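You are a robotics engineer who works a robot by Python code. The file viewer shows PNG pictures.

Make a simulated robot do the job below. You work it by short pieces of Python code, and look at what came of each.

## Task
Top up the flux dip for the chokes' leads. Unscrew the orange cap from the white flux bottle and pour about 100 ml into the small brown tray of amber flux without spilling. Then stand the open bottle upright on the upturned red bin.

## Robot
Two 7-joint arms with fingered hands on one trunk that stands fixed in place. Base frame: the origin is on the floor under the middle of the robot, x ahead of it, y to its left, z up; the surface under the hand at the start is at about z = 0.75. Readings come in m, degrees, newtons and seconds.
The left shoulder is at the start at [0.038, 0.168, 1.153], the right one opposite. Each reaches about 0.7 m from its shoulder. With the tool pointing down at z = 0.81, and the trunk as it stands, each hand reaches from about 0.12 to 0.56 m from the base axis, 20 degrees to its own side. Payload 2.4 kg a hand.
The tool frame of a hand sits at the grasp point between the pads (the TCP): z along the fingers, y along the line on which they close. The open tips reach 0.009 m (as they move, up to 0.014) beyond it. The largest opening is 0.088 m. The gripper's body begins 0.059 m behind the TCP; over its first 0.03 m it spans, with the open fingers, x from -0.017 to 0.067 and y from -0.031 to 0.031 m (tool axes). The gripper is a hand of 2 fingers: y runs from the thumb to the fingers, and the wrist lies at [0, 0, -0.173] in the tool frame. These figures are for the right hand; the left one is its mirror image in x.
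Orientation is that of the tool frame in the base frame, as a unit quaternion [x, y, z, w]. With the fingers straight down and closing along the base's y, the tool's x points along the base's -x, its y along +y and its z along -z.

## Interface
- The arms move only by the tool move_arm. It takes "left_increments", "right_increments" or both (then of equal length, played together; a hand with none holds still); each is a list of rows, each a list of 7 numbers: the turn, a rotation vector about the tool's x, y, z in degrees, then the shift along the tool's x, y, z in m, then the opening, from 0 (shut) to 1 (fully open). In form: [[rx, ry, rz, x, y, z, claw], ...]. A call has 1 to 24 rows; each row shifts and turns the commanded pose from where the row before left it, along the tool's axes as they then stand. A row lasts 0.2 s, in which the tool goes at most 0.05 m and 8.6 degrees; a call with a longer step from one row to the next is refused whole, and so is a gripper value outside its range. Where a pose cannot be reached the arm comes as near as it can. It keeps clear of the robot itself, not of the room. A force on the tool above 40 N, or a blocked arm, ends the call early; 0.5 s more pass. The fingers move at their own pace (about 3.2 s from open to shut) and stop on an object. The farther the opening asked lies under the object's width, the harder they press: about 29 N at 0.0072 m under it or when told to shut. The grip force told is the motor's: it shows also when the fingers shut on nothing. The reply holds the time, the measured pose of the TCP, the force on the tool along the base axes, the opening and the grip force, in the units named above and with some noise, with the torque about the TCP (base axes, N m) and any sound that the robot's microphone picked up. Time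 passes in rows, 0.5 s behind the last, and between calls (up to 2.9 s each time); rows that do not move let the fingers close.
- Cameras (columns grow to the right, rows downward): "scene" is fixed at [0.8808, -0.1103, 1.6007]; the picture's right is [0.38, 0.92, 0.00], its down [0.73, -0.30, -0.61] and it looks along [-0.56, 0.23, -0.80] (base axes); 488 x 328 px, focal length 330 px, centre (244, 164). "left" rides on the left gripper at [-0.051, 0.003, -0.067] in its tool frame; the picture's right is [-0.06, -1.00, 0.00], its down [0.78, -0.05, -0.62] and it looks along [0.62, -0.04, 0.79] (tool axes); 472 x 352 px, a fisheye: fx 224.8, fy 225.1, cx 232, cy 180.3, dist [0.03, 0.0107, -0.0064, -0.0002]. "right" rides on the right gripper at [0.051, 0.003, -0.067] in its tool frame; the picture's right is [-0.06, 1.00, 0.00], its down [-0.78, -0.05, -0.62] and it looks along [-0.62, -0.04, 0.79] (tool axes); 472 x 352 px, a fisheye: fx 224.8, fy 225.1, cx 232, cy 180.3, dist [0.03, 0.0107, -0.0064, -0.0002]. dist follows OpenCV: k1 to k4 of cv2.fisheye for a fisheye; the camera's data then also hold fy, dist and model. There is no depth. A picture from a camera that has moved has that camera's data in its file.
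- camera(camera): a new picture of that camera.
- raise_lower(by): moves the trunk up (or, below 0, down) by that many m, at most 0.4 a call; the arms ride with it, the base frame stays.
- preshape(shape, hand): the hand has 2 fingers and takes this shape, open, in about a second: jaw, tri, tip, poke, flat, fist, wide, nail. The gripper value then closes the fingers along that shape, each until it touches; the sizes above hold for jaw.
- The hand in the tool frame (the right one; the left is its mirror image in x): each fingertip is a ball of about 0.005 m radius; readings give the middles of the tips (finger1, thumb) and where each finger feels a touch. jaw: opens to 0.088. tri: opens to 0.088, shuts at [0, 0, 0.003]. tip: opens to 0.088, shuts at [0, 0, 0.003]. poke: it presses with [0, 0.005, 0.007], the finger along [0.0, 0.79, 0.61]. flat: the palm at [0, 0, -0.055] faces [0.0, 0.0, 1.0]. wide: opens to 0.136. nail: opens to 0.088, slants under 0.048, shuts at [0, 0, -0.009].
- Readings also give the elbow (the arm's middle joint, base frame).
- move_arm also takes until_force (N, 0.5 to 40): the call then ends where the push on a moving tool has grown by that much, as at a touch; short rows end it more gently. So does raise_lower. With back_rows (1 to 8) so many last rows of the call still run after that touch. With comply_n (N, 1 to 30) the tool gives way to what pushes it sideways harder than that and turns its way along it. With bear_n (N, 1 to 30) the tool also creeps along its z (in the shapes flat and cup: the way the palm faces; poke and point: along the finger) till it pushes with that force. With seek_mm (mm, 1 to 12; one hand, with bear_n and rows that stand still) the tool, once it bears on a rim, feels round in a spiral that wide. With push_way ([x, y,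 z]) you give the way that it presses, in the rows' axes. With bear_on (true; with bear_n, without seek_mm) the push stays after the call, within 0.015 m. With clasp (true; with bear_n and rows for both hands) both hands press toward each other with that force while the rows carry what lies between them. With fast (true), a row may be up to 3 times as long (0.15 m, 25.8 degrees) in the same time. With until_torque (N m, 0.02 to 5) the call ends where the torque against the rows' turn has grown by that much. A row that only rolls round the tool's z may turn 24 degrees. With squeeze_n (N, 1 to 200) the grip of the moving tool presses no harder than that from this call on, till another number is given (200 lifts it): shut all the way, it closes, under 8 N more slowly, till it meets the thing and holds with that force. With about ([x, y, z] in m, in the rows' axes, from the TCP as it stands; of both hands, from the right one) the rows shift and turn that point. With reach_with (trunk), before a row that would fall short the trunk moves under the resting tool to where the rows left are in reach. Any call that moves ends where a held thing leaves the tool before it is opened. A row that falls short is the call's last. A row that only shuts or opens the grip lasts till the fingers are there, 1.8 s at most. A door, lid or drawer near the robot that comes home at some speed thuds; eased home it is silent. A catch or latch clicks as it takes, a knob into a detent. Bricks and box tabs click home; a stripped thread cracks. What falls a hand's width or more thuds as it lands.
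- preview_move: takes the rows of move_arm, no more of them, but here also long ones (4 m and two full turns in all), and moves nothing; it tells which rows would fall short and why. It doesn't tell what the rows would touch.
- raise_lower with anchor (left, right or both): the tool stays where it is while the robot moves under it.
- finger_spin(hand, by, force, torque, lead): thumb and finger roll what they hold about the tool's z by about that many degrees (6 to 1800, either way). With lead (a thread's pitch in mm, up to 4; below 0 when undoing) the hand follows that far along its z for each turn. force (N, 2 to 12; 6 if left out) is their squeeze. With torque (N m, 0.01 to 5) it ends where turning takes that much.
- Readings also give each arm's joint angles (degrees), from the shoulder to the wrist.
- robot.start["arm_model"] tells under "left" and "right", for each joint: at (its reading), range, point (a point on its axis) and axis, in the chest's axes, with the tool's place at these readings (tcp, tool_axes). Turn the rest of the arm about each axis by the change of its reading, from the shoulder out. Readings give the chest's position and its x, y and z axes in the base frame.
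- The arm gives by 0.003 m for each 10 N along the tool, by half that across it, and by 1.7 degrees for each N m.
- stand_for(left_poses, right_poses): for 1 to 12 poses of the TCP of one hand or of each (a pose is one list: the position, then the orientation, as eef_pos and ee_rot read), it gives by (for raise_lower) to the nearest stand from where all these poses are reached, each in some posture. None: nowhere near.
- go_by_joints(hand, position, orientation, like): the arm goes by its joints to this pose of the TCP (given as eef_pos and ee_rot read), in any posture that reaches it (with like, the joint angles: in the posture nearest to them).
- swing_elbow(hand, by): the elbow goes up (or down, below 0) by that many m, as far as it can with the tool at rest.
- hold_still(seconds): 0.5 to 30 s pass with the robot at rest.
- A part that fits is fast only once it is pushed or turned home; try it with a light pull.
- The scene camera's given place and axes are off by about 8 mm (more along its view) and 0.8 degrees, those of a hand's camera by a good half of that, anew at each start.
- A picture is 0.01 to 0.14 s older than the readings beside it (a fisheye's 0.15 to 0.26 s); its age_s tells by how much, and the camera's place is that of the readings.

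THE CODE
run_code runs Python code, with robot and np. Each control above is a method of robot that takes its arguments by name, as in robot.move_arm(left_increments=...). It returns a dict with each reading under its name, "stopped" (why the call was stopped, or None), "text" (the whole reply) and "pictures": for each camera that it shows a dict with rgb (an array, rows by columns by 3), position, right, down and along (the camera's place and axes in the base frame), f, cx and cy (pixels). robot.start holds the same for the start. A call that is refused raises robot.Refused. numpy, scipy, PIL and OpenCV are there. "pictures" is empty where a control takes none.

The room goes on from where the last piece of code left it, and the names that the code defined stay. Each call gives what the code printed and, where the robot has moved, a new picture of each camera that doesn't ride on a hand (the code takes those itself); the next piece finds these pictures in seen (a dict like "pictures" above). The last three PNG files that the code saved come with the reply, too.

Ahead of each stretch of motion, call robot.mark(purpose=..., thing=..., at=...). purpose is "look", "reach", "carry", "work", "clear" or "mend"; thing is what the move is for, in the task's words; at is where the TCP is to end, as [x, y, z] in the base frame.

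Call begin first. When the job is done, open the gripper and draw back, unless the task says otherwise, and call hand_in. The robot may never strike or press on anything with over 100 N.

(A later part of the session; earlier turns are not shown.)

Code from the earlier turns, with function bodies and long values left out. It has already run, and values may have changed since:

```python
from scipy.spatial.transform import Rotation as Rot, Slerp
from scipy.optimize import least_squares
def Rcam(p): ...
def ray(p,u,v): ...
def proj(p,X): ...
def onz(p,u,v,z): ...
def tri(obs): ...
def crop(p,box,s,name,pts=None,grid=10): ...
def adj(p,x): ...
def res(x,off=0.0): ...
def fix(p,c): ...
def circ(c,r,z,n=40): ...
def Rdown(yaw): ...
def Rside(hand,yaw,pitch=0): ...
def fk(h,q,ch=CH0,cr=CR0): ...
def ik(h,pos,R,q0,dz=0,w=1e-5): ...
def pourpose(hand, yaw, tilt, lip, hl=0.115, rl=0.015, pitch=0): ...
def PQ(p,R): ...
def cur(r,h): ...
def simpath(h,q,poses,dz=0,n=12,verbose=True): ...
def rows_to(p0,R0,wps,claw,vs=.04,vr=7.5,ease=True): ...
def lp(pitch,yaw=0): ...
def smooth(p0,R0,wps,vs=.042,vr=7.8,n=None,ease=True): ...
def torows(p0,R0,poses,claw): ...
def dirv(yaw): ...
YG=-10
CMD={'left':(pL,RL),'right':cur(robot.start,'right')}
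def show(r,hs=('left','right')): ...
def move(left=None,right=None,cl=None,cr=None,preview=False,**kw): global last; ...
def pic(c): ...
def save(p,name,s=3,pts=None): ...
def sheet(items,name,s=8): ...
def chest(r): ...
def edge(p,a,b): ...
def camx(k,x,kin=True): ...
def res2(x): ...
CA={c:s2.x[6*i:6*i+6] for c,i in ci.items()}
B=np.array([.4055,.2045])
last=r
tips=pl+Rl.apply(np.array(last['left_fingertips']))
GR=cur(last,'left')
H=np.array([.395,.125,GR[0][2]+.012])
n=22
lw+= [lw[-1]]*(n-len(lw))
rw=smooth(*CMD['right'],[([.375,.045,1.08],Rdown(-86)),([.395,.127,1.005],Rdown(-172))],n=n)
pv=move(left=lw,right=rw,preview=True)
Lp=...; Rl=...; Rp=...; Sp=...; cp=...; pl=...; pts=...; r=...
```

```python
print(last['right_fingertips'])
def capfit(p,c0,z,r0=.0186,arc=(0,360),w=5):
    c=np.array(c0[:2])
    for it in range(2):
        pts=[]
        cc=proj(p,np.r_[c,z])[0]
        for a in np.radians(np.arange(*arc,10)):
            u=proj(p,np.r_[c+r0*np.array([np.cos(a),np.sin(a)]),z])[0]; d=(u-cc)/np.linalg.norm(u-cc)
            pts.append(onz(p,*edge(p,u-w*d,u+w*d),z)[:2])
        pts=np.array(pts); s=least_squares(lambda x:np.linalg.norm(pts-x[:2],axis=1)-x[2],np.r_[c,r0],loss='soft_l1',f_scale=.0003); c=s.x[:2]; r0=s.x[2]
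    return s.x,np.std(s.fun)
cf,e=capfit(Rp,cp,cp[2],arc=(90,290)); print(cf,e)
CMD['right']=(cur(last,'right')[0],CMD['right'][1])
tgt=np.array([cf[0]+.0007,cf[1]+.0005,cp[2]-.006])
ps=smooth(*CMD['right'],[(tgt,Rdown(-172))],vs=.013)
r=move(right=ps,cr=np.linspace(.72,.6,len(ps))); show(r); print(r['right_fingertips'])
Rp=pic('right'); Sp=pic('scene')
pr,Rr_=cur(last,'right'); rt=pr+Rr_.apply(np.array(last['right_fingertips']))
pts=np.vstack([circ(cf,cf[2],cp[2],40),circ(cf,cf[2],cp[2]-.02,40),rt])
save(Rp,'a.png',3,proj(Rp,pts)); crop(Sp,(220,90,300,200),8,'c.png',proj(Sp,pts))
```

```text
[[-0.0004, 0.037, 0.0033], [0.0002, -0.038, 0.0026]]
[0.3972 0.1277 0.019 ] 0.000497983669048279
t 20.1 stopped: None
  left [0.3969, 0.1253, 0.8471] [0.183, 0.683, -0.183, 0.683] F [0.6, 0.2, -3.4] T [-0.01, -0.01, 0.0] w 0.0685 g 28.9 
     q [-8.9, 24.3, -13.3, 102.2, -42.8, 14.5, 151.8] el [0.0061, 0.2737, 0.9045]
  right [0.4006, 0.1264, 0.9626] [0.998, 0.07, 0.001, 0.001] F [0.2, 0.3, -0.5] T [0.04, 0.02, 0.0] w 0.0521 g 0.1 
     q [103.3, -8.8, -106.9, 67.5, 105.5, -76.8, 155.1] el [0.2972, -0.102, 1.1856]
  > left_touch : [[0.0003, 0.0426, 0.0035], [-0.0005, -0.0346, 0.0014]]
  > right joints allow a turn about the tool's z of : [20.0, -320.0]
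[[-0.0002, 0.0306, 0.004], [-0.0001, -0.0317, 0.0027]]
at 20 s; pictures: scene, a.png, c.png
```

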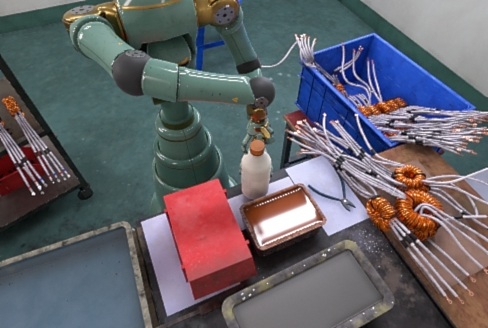

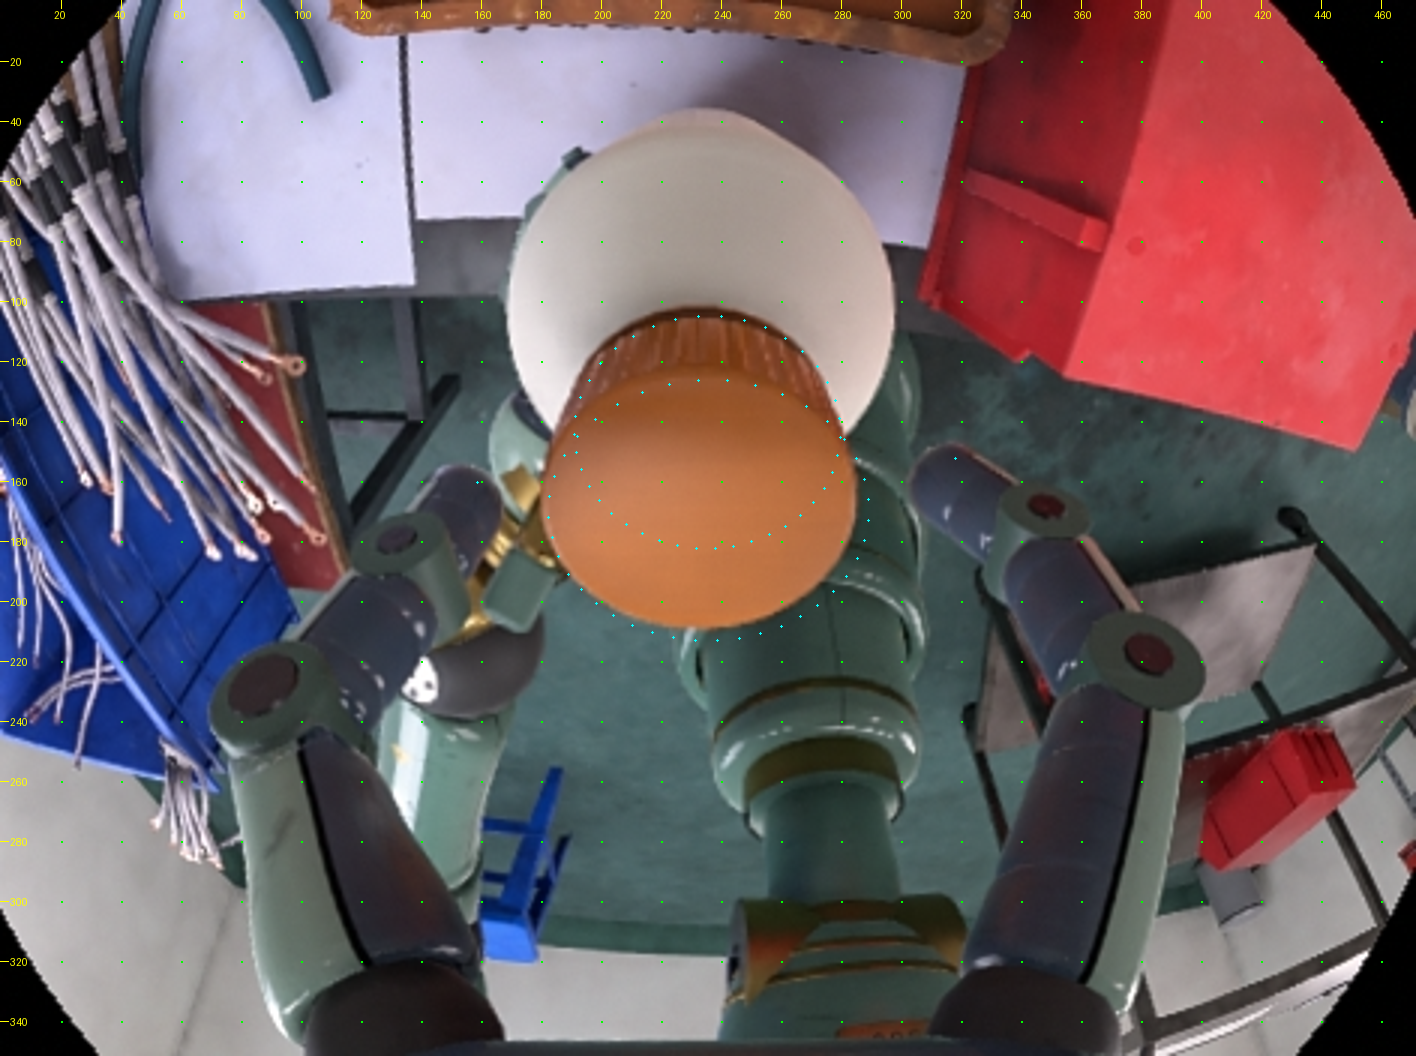

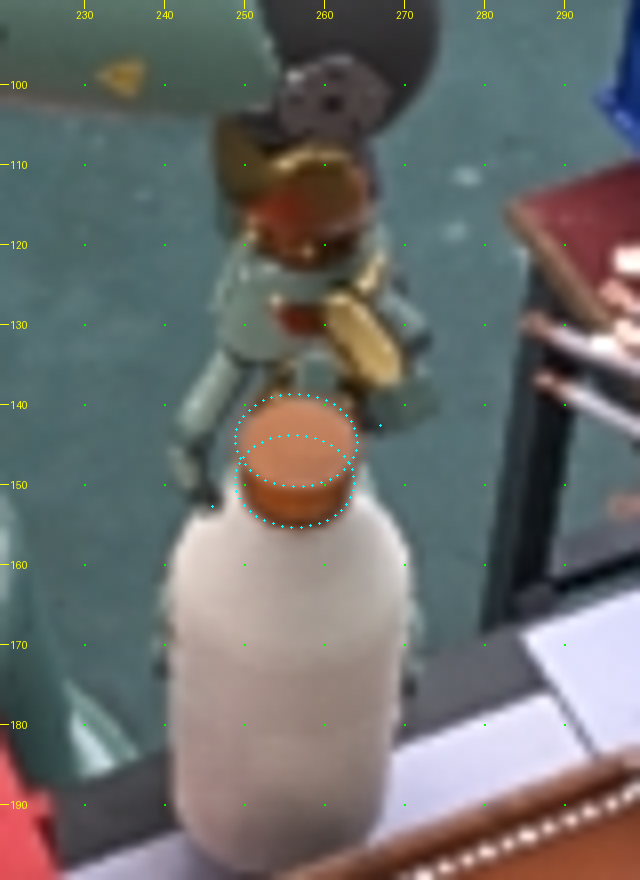

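```python
sheet([(Rp,(125,145,175,195)),(Rp,(295,138,345,188))],'a.png',10)
crop(Rp,(170,90,300,220),7,'b.png')
rawR=robot.camera(camera='right')['pictures']['right']
def toolcam(raw,r,h,x):
    p,R=cur(r,h); q=dict(raw)
    q['position']=np.array([.0508,.0026,-.0668]) if h=='right' else np.array([-.0508,.0026,-.0668])
    for k in('right','down','along'): q[k]=R.inv().apply(raw[k])
    q=adj(q,x); q['cx']-=.5;q['cy']-=.5; return q
print(Rr_.inv().apply(rawR['position']-pr))
tobs=[(.088,(114.5,170.5),(358.5,159.7)),(.064,(139.5,169),(331,160)),(.0521,(154,167),(315.5,160))]
def rs(t):
    q=toolcam(rawR,last,'right',np.r_[t,CA['right'][3:]]); r=[]
    for w,a,b in tobs:
        r+=list(proj(q,[0,-(w+.011)/2,.003])[0]-a)+list(proj(q,[0,(w+.011)/2,.003])[0]-b)
    return np.array(r)
s3=least_squares(rs,CA['right'][:3],x_scale=.001); print(s3.x,CA['right'][:3],np.round(s3.fun,1))
q=toolcam(rawR,last,'right',np.r_[s3.x,CA['right'][3:]]); print(q['position'])
for z in(-.010,-.008,-.006,-.004,-.002,0):
    c0=onz(q,232.5,168,z); print(z,capfit(q,c0,z,arc=(80,290),w=7))
```

```text
[ 0.0486  0.0019 -0.0685]
[-0.0004  0.0029  0.0032] [-0.002   0.0031  0.0025] [-0.1 -0.7 -1.   0.1  0.3 -0.8 -0.1  0.3 -0.5  0.4  1.3  0.7]
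[ 0.0466  0.0019 -0.0661]
-0.01 (array([ 0.0057, -0.0005,  0.0165]), np.float64(0.00017707295316154596))
-0.008 (array([ 0.0043, -0.0006,  0.0171]), np.float64(0.00020687773291819077))
-0.006 (array([ 0.0028, -0.0007,  0.0176]), np.float64(0.0001727876029545417))
-0.004 (array([ 0.0013, -0.0007,  0.0182]), np.float64(0.0001729114611351343))
-0.002 (array([-0.0001, -0.0008,  0.0188]), np.float64(0.0001809479781627329))
0 (array([-0.0016, -0.0009,  0.0193]), np.float64(0.00018903730867956262))
at 20 s; pictures: a.png, b.png
```

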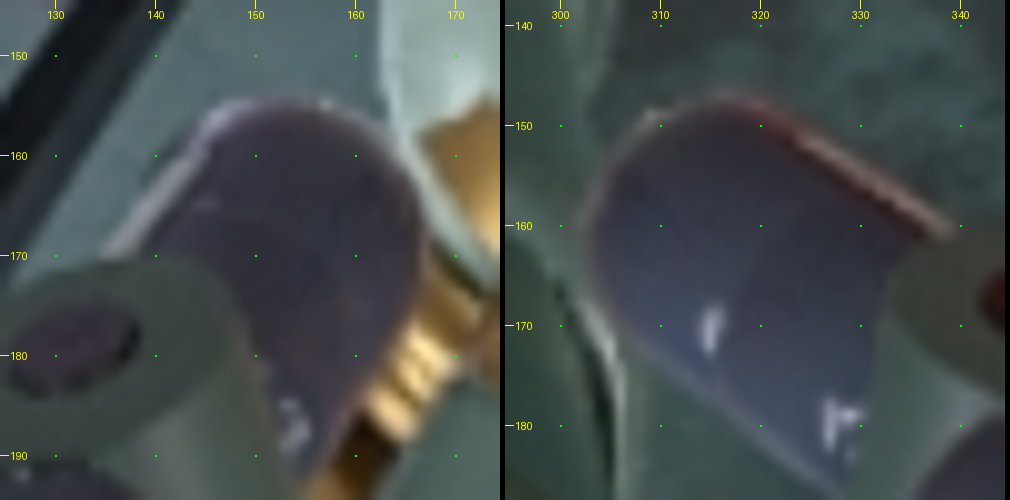

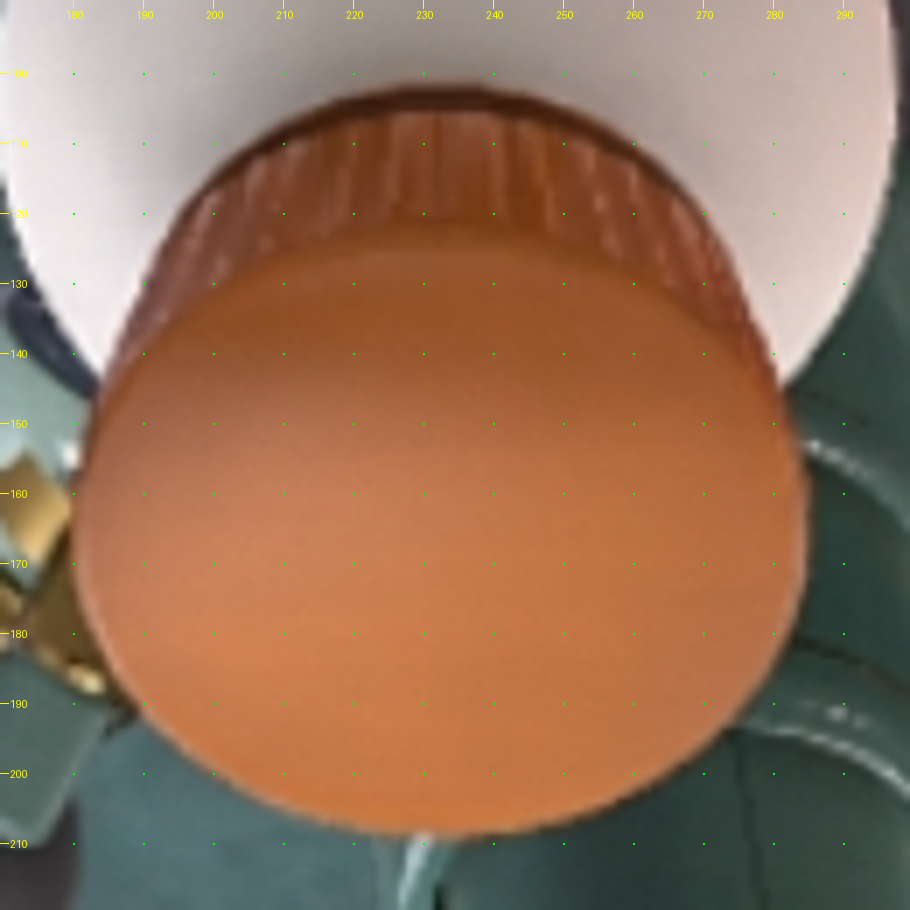

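```python
CA['right']=np.r_[s3.x,CA['right'][3:]]
p0,R0=CMD['right']; p1=p0+R0.apply([-.0008,-.0008,.0055])
r=move(right=[((p0+p1)/2,R0),(p1,R0),(p1,R0),(p1,R0),(p1,R0),(p1,R0),(p1,R0)],cr=[.57,.54,0,0,0,0,0]); show(r); print(r['right_fingertips'],r['left_fingertips'])
Rp=pic('right'); Lp=pic('left'); save(Rp,'a.png',3); save(Lp,'b.png',2)
```

```text
t 22.5 stopped: None
  left [0.3969, 0.1252, 0.8473] [0.182, 0.684, -0.181, 0.683] F [-0.4, -0.8, -3.2] T [0.08, -0.07, 0.07] w 0.0684 g 29.0 
     q [-9.0, 24.2, -13.3, 102.3, -42.9, 14.3, 151.7] el [0.0061, 0.2737, 0.9045]
  right [0.3976, 0.1275, 0.9564] [0.998, 0.069, 0.001, 0.001] F [0.0, -0.5, 0.3] T [-0.04, 0.0, -0.1] w 0.0311 g 28.9 
     q [102.7, -8.7, -107.3, 68.1, 104.9, -76.2, 155.8] el [0.299, -0.1035, 1.1816]
  > left_mean force : [-0.02, -0.36, -2.37]
  > left_touch : [[-0.0007, 0.0421, 0.0027], [-0.0003, -0.0355, 0.0017]]
  > right_mean force : [0.2, 0.46, 0.13]
  > right_touch : [[0.0004, 0.019, 0.0035], [0.0002, -0.0189, 0.0023]]
  > right joints allow a turn about the tool's z of : [20.0, -320.0]
[[-0.0003, 0.02, 0.003], [0.0006, -0.0198, 0.0013]] [[0.0006, 0.0424, 0.003], [-0.0004, -0.0383, 0.0033]]
at 23 s; pictures: scene, a.png, b.png
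```

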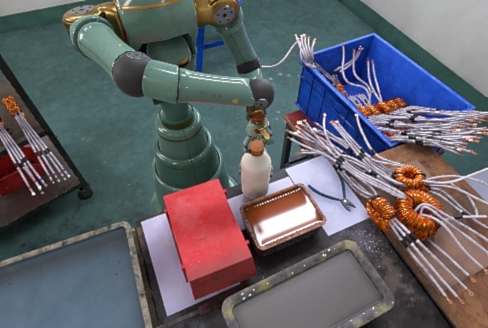

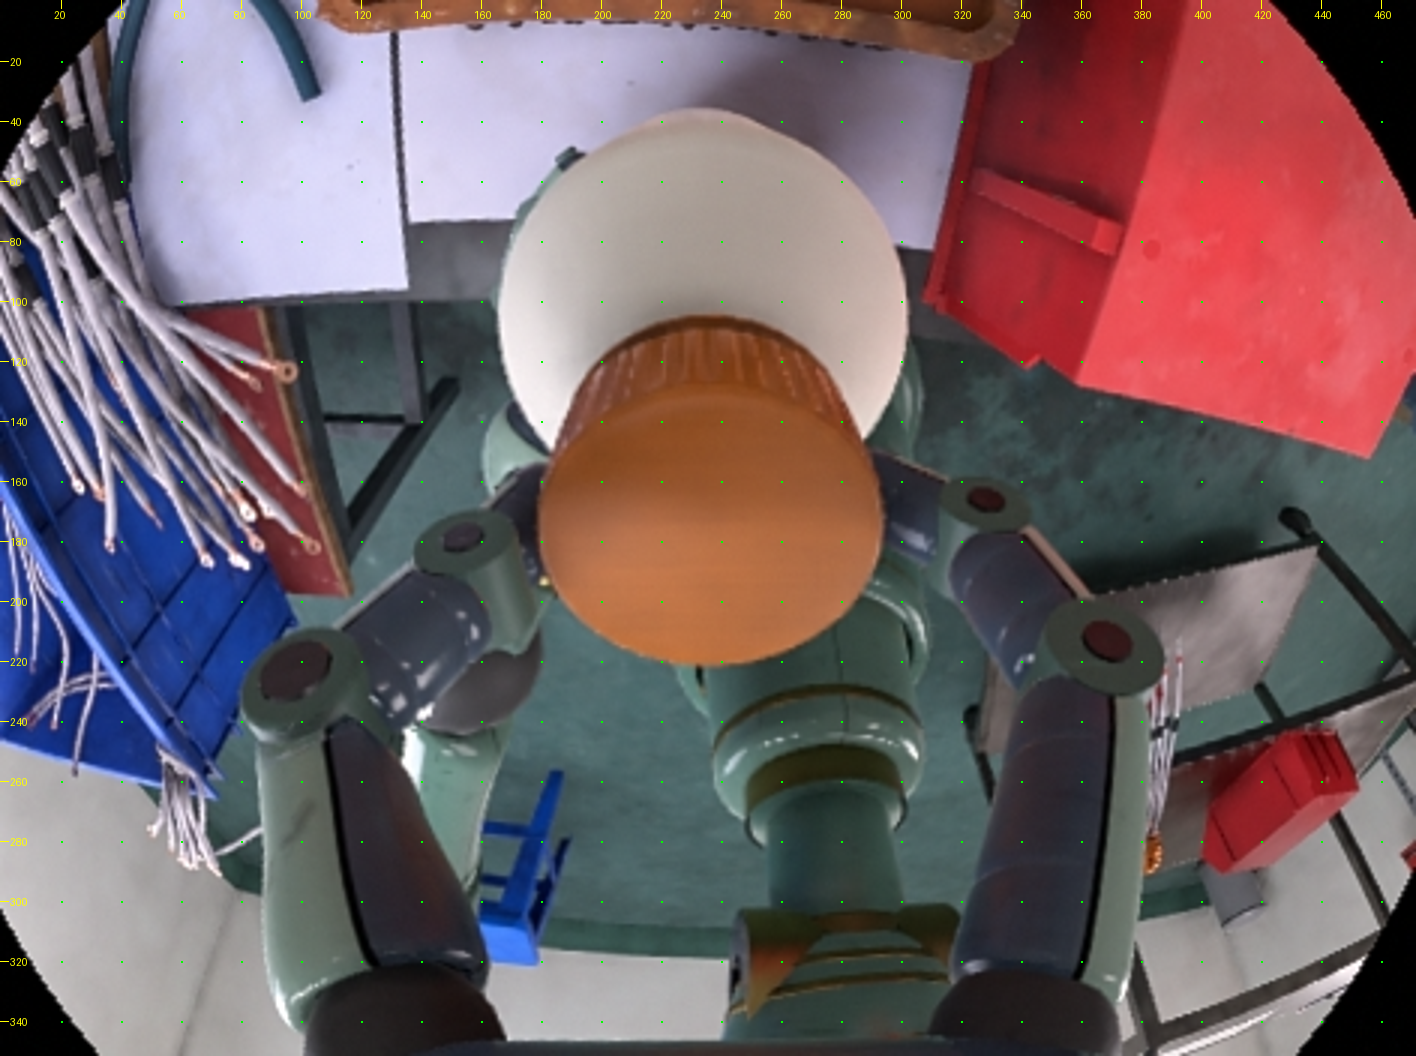

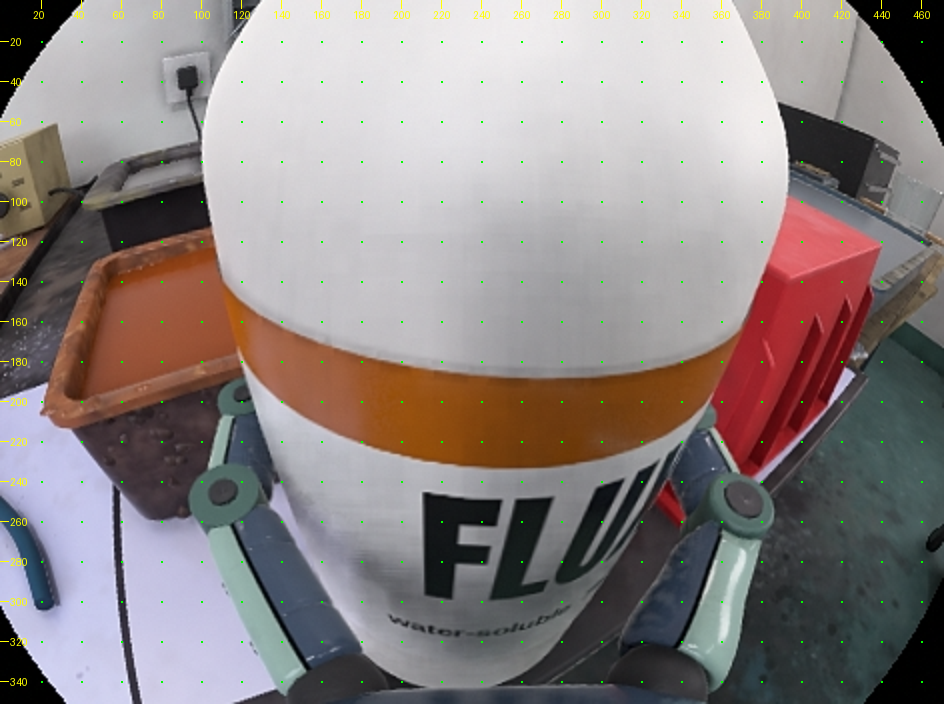

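```python
def unscrew(steps,lead=.0035,**kw):
    p,R=CMD['right']; ps=[]
    for a in steps:
        p=p+[0,0,lead*a/360]; R=Rot.from_euler('z',a,degrees=True)*R; ps.append((p,R))
    return move(right=ps,cr=0.,**kw)
robot.mark(purpose='work',thing='orange cap',at=[float(x) for x in CMD['right'][0]+[0,0,.003]])
r=unscrew([5,8,10,10,12,12,13]); show(r)
Rp=pic('right'); Lp=pic('left'); save(Rp,'a.png',2); save(Lp,'b.png',2)
```

```text
t 24.3 stopped: None
  left [0.3968, 0.1251, 0.8469] [0.184, 0.683, -0.185, 0.682] F [-0.7, 0.6, -3.7] T [-0.03, 0.0, 0.01] w 0.0683 g 29.0 
     q [-8.8, 24.1, -13.4, 101.5, -42.7, 15.2, 151.7] el [0.0087, 0.2734, 0.9067]
  right [0.3974, 0.1261, 0.958] [0.777, 0.63, -0.001, 0.001] F [0.4, 0.3, 0.4] T [0.03, -0.07, -0.06] w 0.0315 g 13.0 
     q [99.3, -7.8, -102.9, 68.2, 99.8, -79.5, 86.5] el [0.3015, -0.1028, 1.1726]
  > left_touch : [[-0.0001, 0.0423, 0.0024], [0.0001, -0.0357, 0.0005]]
  > right_touch : [[0.0005, 0.0185, 0.0028], [0.0008, -0.019, 0.004]]
  > right joints allow a turn about the tool's z of : [90.0, -250.0]
at 24 s; pictures: scene, a.png, b.png
```

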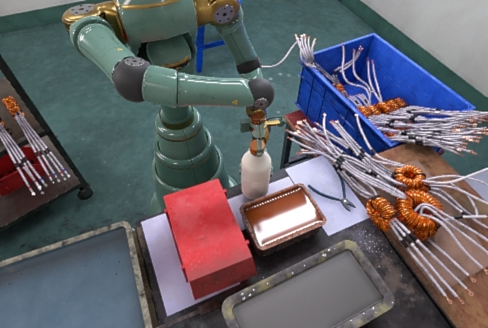

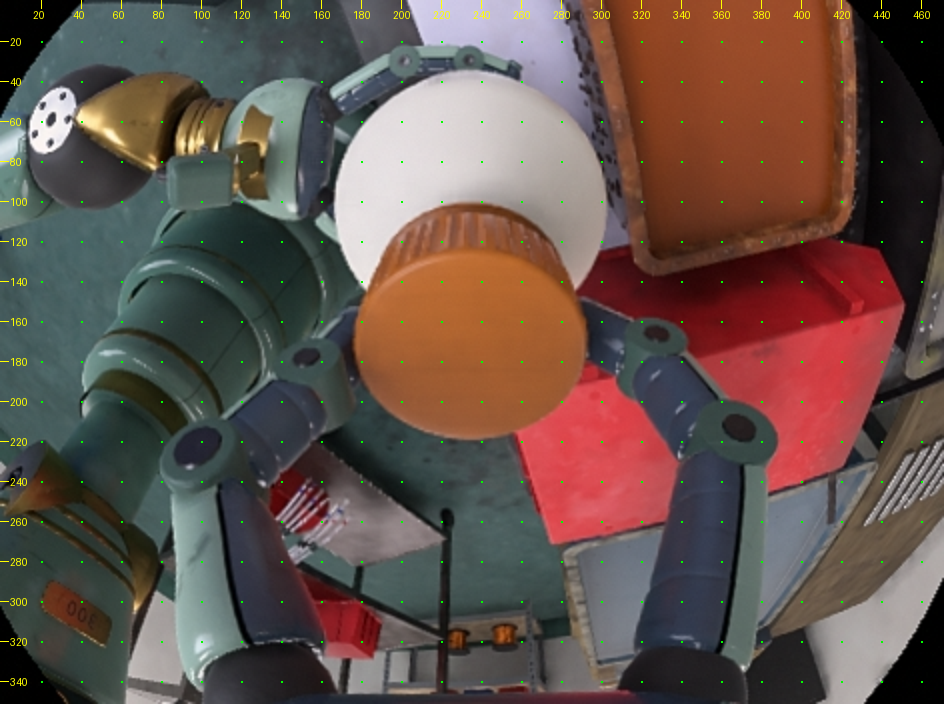

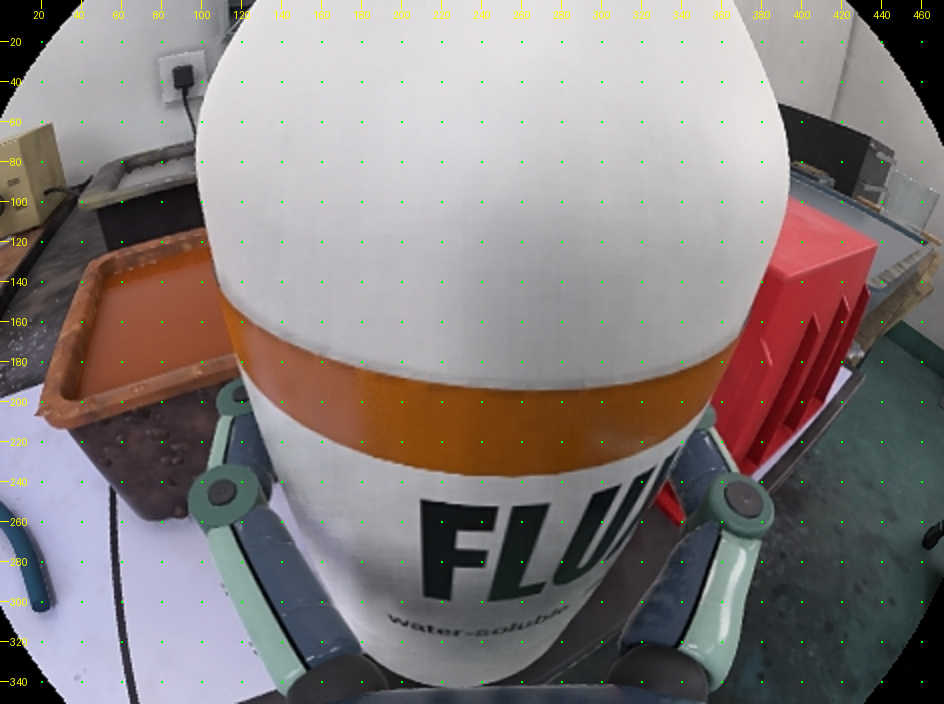

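```python
Rp70,Lp70=Rp,Lp
r=unscrew([12]+[22]*10+[12],lead=.0045); show(r)
Rp=pic('right'); Lp=pic('left'); Sp=pic('scene'); save(Rp,'a.png',2); save(Lp,'b.png',2); crop(Sp,(220,90,300,200),8,'c.png')
```

```text
t 27.2 stopped: None
  left [0.3969, 0.1248, 0.847] [0.186, 0.683, -0.183, 0.682] F [-0.7, -0.9, -3.9] T [0.07, -0.02, -0.02] w 0.0679 g 28.3 
     q [-8.7, 24.3, -13.5, 101.7, -42.8, 14.9, 151.7] el [0.0073, 0.2728, 0.9068]
  right [0.3965, 0.1269, 0.9592] [0.946, -0.323, -0.002, 0.001] F [-0.7, 1.2, 0.3] T [0.0, 0.0, -0.03] w 0.0315 g 12.9 
     q [94.8, -7.0, -95.6, 68.0, 92.9, -85.0, -157.4] el [0.3029, -0.1086, 1.155]
  > left_touch : [[0.0002, 0.0399, 0.0028], [0.0002, -0.0346, 0.0008]]
  > right_touch : [[0.0, 0.0175, 0.0028], [0.0013, -0.0184, 0.0026]]
  > right joints allow a turn about the tool's z of : [330.0, -10.0]
at 27 s; pictures: scene, a.png, b.png, c.png
```

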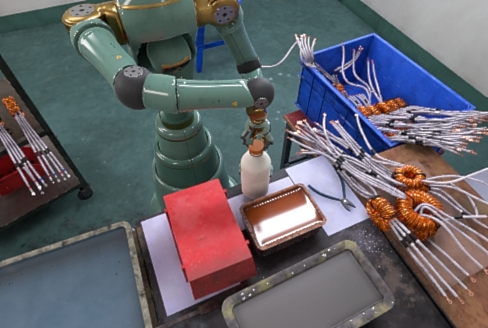

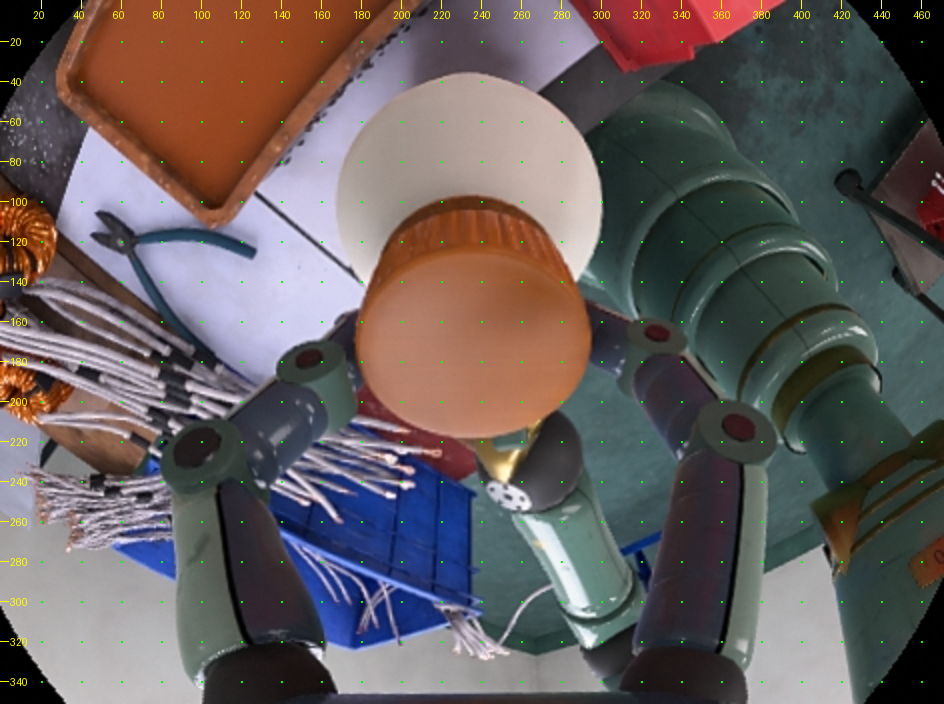

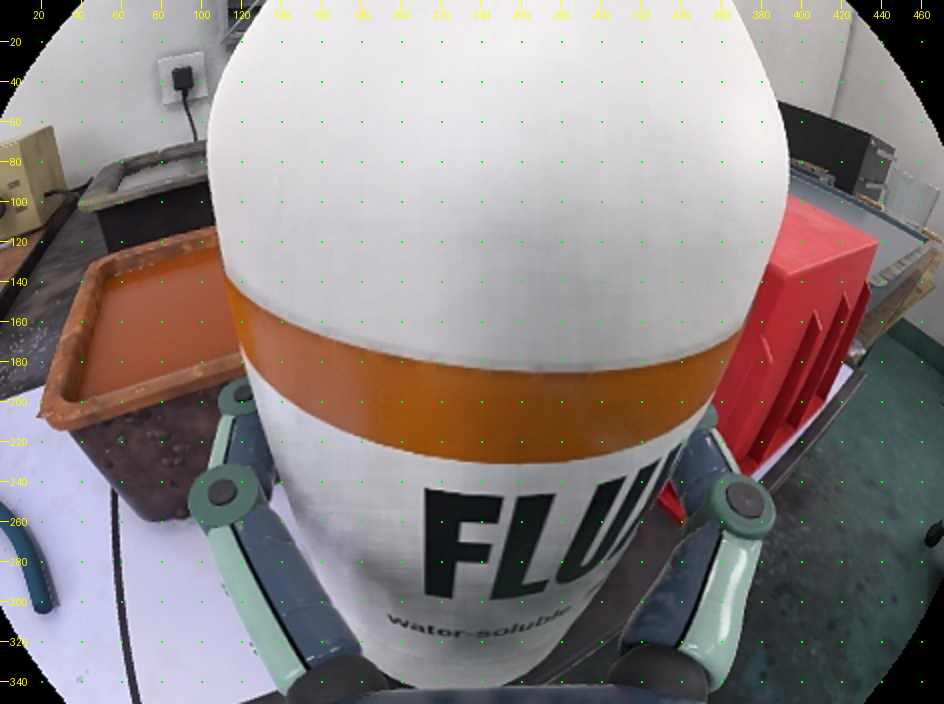

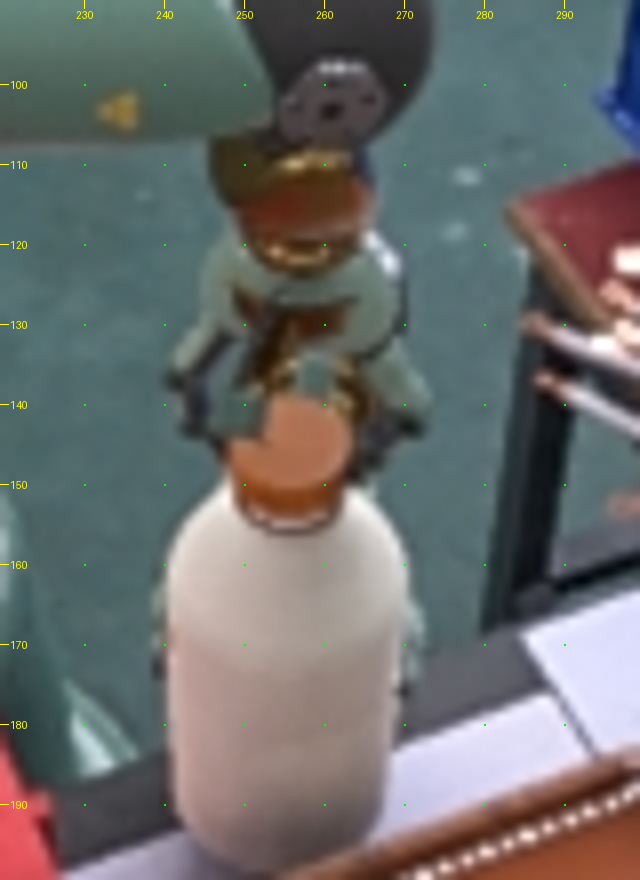

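```python
Rp314=Rp
p0,R0=CMD['right']; before=(p0.copy(),R0)
r=move(right=[(p0+[0,0,z],R0) for z in (.001,.002,.003,.004,.0055,.007,.010,.015,.02,.025,.03)],cr=0.,until_force=3); show(r)
Rp=pic('right'); Lp=pic('left'); Sp=pic('scene'); save(Rp,'a.png',2); save(Lp,'b.png',2); crop(Sp,(220,90,300,200),8,'c.png')
```

```text
t 29.8 stopped: None
  left [0.3966, 0.1253, 0.8476] [0.182, 0.684, -0.182, 0.683] F [-0.3, -0.1, -3.4] T [-0.01, 0.01, 0.03] w 0.0678 g 29.4 
     q [-9.0, 24.2, -13.4, 102.1, -42.7, 14.4, 151.8] el [0.0098, 0.2739, 0.907]
  right [0.3973, 0.1272, 0.9898] [0.946, -0.324, -0.002, 0.002] F [0.2, 0.4, -0.2] T [-0.01, 0.0, -0.02] w 0.0316 g 13.6 
     q [97.8, -7.0, -92.8, 67.8, 94.7, -88.4, -157.5] el [0.3017, -0.1082, 1.1691]
  > left_touch : [[0.0001, 0.0411, 0.0028], [0.0, -0.035, 0.0014]]
  > right_touch : [[-0.0001, 0.0183, 0.003], [0.0015, -0.0194, 0.003]]
  > right joints allow a turn about the tool's z of : [350.0, -10.0]
at 30 s; pictures: scene, a.png, b.png, c.png
```

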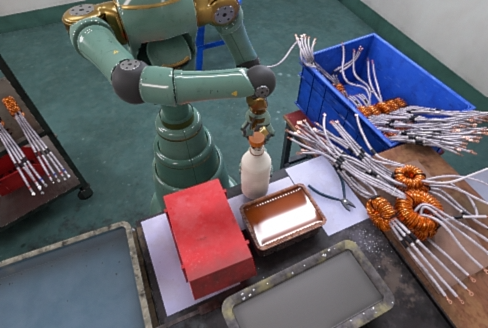

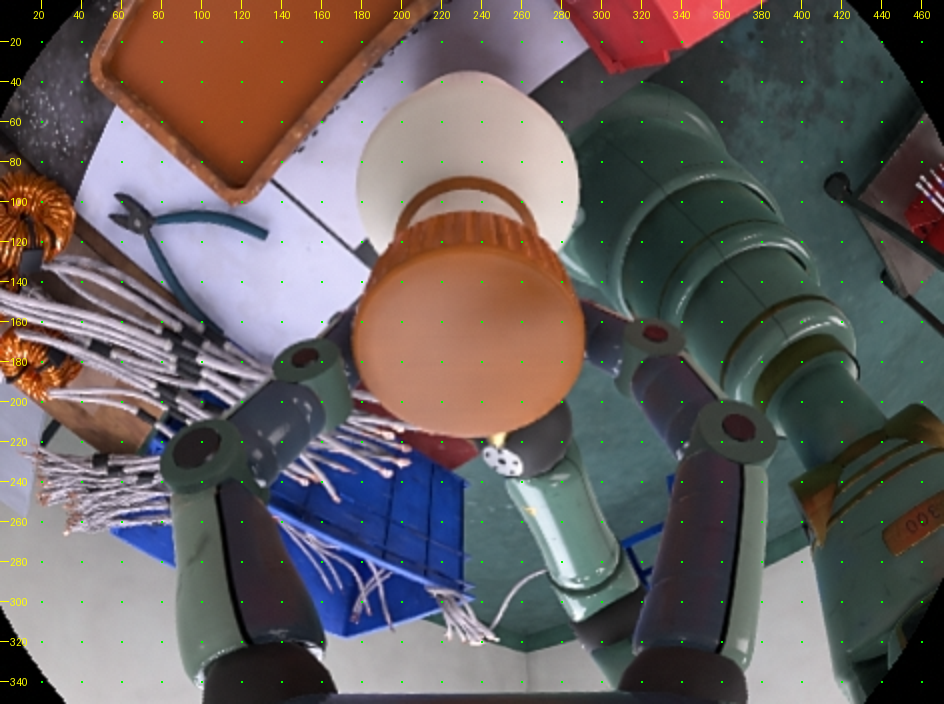

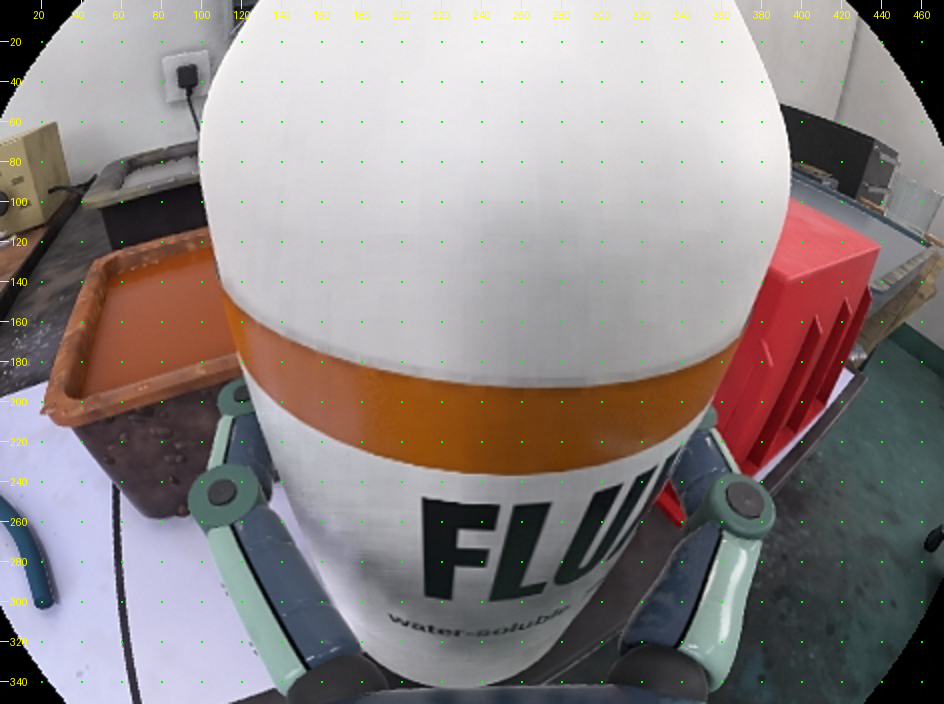

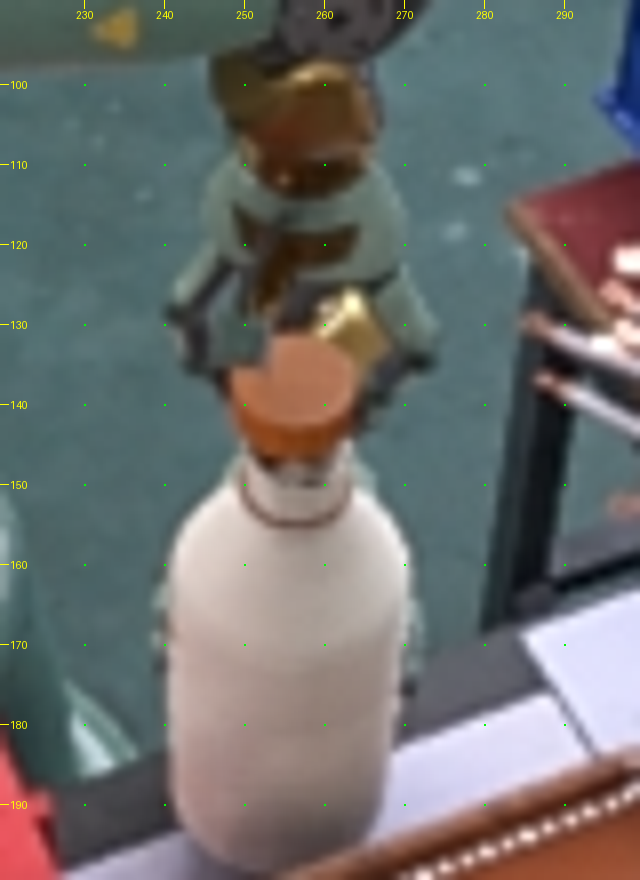

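```python
print(robot.camera(camera='scene').keys())
print(CMD['left'][0],CMD['right'][0])
CMD['left']=(np.array([.396,.125,.8455]),CMD['left'][1])
def Rt(yaw,tilt): return Rot.from_rotvec(dirv(yaw)*np.radians(tilt))*Rside('left',yaw)
prof=[(0,.039),(.03,.04),(.06,.04),(.09,.04),(.11,.04),(.135,.04),(.155,.031),(.178,.018),(.199,.016)]
a=np.linspace(0,2*np.pi,36,endpoint=False)
hh=np.arange(0,.2,.004); rr_=np.interp(hh,*np.array(prof).T)
BOT=np.vstack([np.c_[np.full(36,.080-h),.003+r*np.cos(a),r*np.sin(a)] for h,r in zip(hh,rr_)])
HAND=np.array([[x,y,z] for x in(-.01,.01) for y in(-.058,.058) for z in np.arange(-.05,.011,.01)]+[[x,y,z] for x in(-.067,-.03,.02) for y in(-.033,0,.033) for z in(-.06,-.09)]+[[.047*np.cos(t),.047*np.sin(t),z] for t in a for z in(-.173,-.21,-.25)])
RIM=np.array([[x,y,.823] for x in np.arange(.46,.60,.004) for y in(.05,.243)]+[[x,y,.823] for x in(.46,.6) for y in np.arange(.05,.245,.004)])
WIR=np.vstack([np.linspace([.257,.31,.778],[.35,.36,.81],20),np.linspace([.35,.36,.81],[.43,.372,.82],20),np.linspace([.43,.372,.82],[.56,.42,.84],20),[[.22,.365,.795]]])
from scipy.spatial import cKDTree
def clear(ps):
    for p,R in ps:
        X=p+R.apply(np.vstack([BOT,HAND])); lip=p+R.apply([-.119,.003-.015,0])
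        print(np.round(p,3),'rim %.3f wires %.3f'%(cKDTree(RIM).query(X)[0].min(),cKDTree(WIR).query(X)[0].min()),'lip',np.round(lip,3))
YP=15; PP=np.array([.49,.28,.882])
n=24
lw=smooth(*CMD['left'],[([.398,.19,.862],Rt(-16,0)),([.412,.255,.89],Rt(-2,3)),([.455,.288,.9],Rt(9,18)),(PP+[0,.003,.008],Rt(YP,45))],vs=.012,vr=4.5,n=n)
clear(lw)
CP=np.array([.412,.105])
rw=[]
for i in range(1,n+1):
    t=np.clip(i/18,0,1); u=np.clip((i-7)/17,0,1); u=u*u*(3-2*u); t=.5*t+.5*t*t*(3-2*t)
    p0=CMD['right'][0]; rw.append((np.r_[p0[:2]+(CP-p0[:2])*t,p0[2]+(.785-p0[2])*u],Rdown(142-117*t)))
print(move(left=lw,right=rw,preview=True))
ext=lw[2::3]+[(PP,Rt(YP,t)) for t in (70,85,100)]+[(PP+[0,0,.01],Rt(YP,45)),([.47,.24,.95],Rt(5,5)),([.46,.1,.975],Rt(-15,0)),([.46,-.05,.975],Rt(-35,0)),([.46,-.05,.94],Rt(-35,0))]
rext=rw[2::3]+[(np.r_[CP,.757],Rdown(25))]+[(np.array([.39,.06,.9]),Rdown(25))]*3+[(np.array([.33,-.1,1.]),Rdown(10))]+[(np.array([.33,-.3,1.05]),Rdown(0))]*3
print(move(left=ext,right=rext,preview=True)); clear(ext[8:11])
```

```text
dict_keys(['stopped', 'text', 'taken', 'pictures'])
[0.395  0.125  0.8441] [0.397  0.1289 0.99  ]
[0.396 0.131 0.847] rim 0.023 wires 0.066 lip [0.39  0.12  0.966]
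[0.396 0.142 0.849] rim 0.023 wires 0.067 lip [0.391 0.132 0.968]
[0.396 0.154 0.852] rim 0.022 wires 0.069 lip [0.392 0.143 0.971]
[0.397 0.165 0.855] rim 0.022 wires 0.067 lip [0.392 0.154 0.974]
[0.397 0.176 0.858] rim 0.022 wires 0.067 lip [0.393 0.165 0.977]
[0.398 0.187 0.861] rim 0.022 wires 0.067 lip [0.394 0.176 0.98 ]
[0.399 0.198 0.865] rim 0.021 wires 0.067 lip [0.396 0.186 0.984]
[0.4   0.209 0.87 ] rim 0.019 wires 0.069 lip [0.397 0.196 0.988]
[0.402 0.221 0.875] rim 0.018 wires 0.071 lip [0.399 0.206 0.993]
[0.404 0.232 0.88 ] rim 0.016 wires 0.073 lip [0.402 0.216 0.998]
[0.407 0.242 0.885] rim 0.013 wires 0.075 lip [0.406 0.225 1.003]
[0.41  0.251 0.889] rim 0.012 wires 0.071 lip [0.409 0.233 1.007]
[0.415 0.26  0.892] rim 0.013 wires 0.060 lip [0.415 0.238 1.009]
[0.423 0.269 0.895] rim 0.015 wires 0.048 lip [0.425 0.241 1.011]
[0.434 0.278 0.897] rim 0.019 wires 0.038 lip [0.437 0.243 1.012]
[0.445 0.285 0.899] rim 0.025 wires 0.031 lip [0.45  0.244 1.011]
[0.454 0.288 0.9  ] rim 0.030 wires 0.029 lip [0.461 0.241 1.01 ]
[0.461 0.288 0.9  ] rim 0.033 wires 0.029 lip [0.47  0.234 1.006]
[0.467 0.288 0.899] rim 0.036 wires 0.030 lip [0.479 0.226 1.001]
[0.473 0.288 0.898] rim 0.038 wires 0.033 lip [0.488 0.219 0.995]
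[0.479 0.287 0.897] rim 0.033 wires 0.034 lip [0.496 0.212 0.988]
[0.484 0.286 0.895] rim 0.028 wires 0.036 lip [0.504 0.205 0.98 ]
[0.488 0.284 0.892] rim 0.022 wires 0.038 lip [0.511 0.197 0.971]
[0.49  0.283 0.89 ] rim 0.019 wires 0.039 lip [0.514 0.194 0.966]
every row is in reach
left fingertips at the last pose, as now bent (base frame): [[0.486, 0.313, 0.922], [0.5, 0.258, 0.865]]
right fingertips at the last pose, as now bent (base frame): [[0.404, 0.121, 0.782], [0.422, 0.084, 0.782]]
every row is in reach
left fingertips at the last pose, as now bent (base frame): [[0.487, -0.016, 0.942], [0.441, -0.083, 0.941]]
right fingertips at the last pose, as now bent (base frame): [[0.331, -0.282, 1.047], [0.331, -0.323, 1.047]]
[0.49  0.28  0.882] rim 0.008 wires 0.040 lip [0.52  0.168 0.911]
[0.49  0.28  0.882] rim 0.013 wires 0.034 lip [0.521 0.164 0.88 ]
[0.49  0.28  0.882] rim 0.014 wires 0.042 lip [0.52  0.169 0.85 ]
at 30 s; pictures: scene
```

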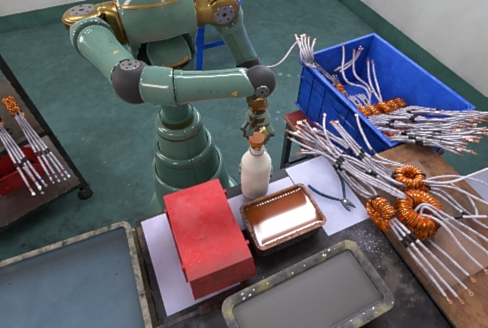

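```python
PP=np.array([.492,.28,.889])
lw=smooth(*CMD['left'],[([.396,.175,.848],Rt(-19,0)),([.404,.258,.89],Rt(-2,2)),([.452,.288,.908],Rt(9,18)),(PP+[0,.003,.008],Rt(YP,45))],vs=.012,vr=4.5,n=n)
clear(lw[::2])
rw=[]
for i in range(1,n+1):
    t=np.clip(i/18,0,1); u=np.clip((i-7)/17,0,1); u=u*u*(3-2*u); t=.5*t+.5*t*t*(3-2*t)
    p0=CMD['right'][0]; rw.append((np.r_[p0[:2]+(CP-p0[:2])*t,p0[2]+(.782-p0[2])*u],Rdown(142-117*t)))
pv=move(left=lw,right=rw,preview=True); print(pv)
if 'every row' in pv:
    robot.mark(purpose='carry',thing='orange cap',at=[.412,.105,.762])
    r=move(left=lw,right=rw); show(r)
    Rp=pic('right'); Lp=pic('left'); Sp=pic('scene'); save(Rp,'a.png',2); save(Lp,'b.png',2); crop(Sp,(200,120,380,260),6,'c.png')
```

```text
[0.396 0.131 0.846] rim 0.023 wires 0.066 lip [0.39  0.121 0.965]
[0.396 0.156 0.847] rim 0.023 wires 0.065 lip [0.391 0.145 0.966]
[0.396 0.179 0.848] rim 0.023 wires 0.060 lip [0.392 0.167 0.967]
[0.397 0.202 0.856] rim 0.023 wires 0.060 lip [0.394 0.189 0.975]
[0.399 0.225 0.869] rim 0.021 wires 0.065 lip [0.396 0.211 0.988]
[0.401 0.246 0.882] rim 0.019 wires 0.073 lip [0.4   0.23  1.001]
[0.406 0.263 0.893] rim 0.021 wires 0.058 lip [0.406 0.243 1.011]
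[0.426 0.278 0.902] rim 0.024 wires 0.039 lip [0.429 0.245 1.017]
[0.449 0.288 0.908] rim 0.032 wires 0.033 lip [0.456 0.242 1.018]
[0.464 0.288 0.908] rim 0.039 wires 0.037 lip [0.476 0.228 1.01 ]
[0.478 0.287 0.905] rim 0.042 wires 0.041 lip [0.495 0.212 0.997]
[0.49  0.284 0.899] rim 0.030 wires 0.044 lip [0.512 0.197 0.978]
every row is in reach
left fingertips at the last pose, as now bent (base frame): [[0.487, 0.313, 0.929], [0.502, 0.258, 0.871]]
right fingertips at the last pose, as now bent (base frame): [[0.404, 0.121, 0.779], [0.422, 0.084, 0.779]]
t 34.9 stopped: None
  left [0.4922, 0.2833, 0.8978] [0.183, 0.684, 0.354, 0.612] F [0.1, -0.2, -3.9] T [-0.09, -0.02, 0.0] w 0.068 g 29.2 
     q [5.9, 23.7, -8.5, 97.0, -56.5, -26.1, 123.9] el [0.0747, 0.2723, 0.9044]
  right [0.4137, 0.1026, 0.7821] [-0.22, 0.976, 0.0, -0.001] F [-0.4, 0.8, -0.3] T [0.02, -0.01, -0.02] w 0.0316 g 12.8 
     q [74.9, -11.6, -109.3, 46.7, 86.0, -66.2, -53.0] el [0.2798, -0.0877, 1.0585]
  > left_touch : [[-0.0002, 0.0413, 0.0032], [0.0001, -0.036, 0.0013]]
  > right_touch : [[0.0004, 0.0179, 0.0031], [0.0008, -0.0198, 0.0029]]
  > left joints allow a turn about the tool's z of : [340.0, -180.0]
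  > right joints allow a turn about the tool's z of : [220.0, -110.0]
at 35 s; pictures: scene, a.png, b.png, c.png
```

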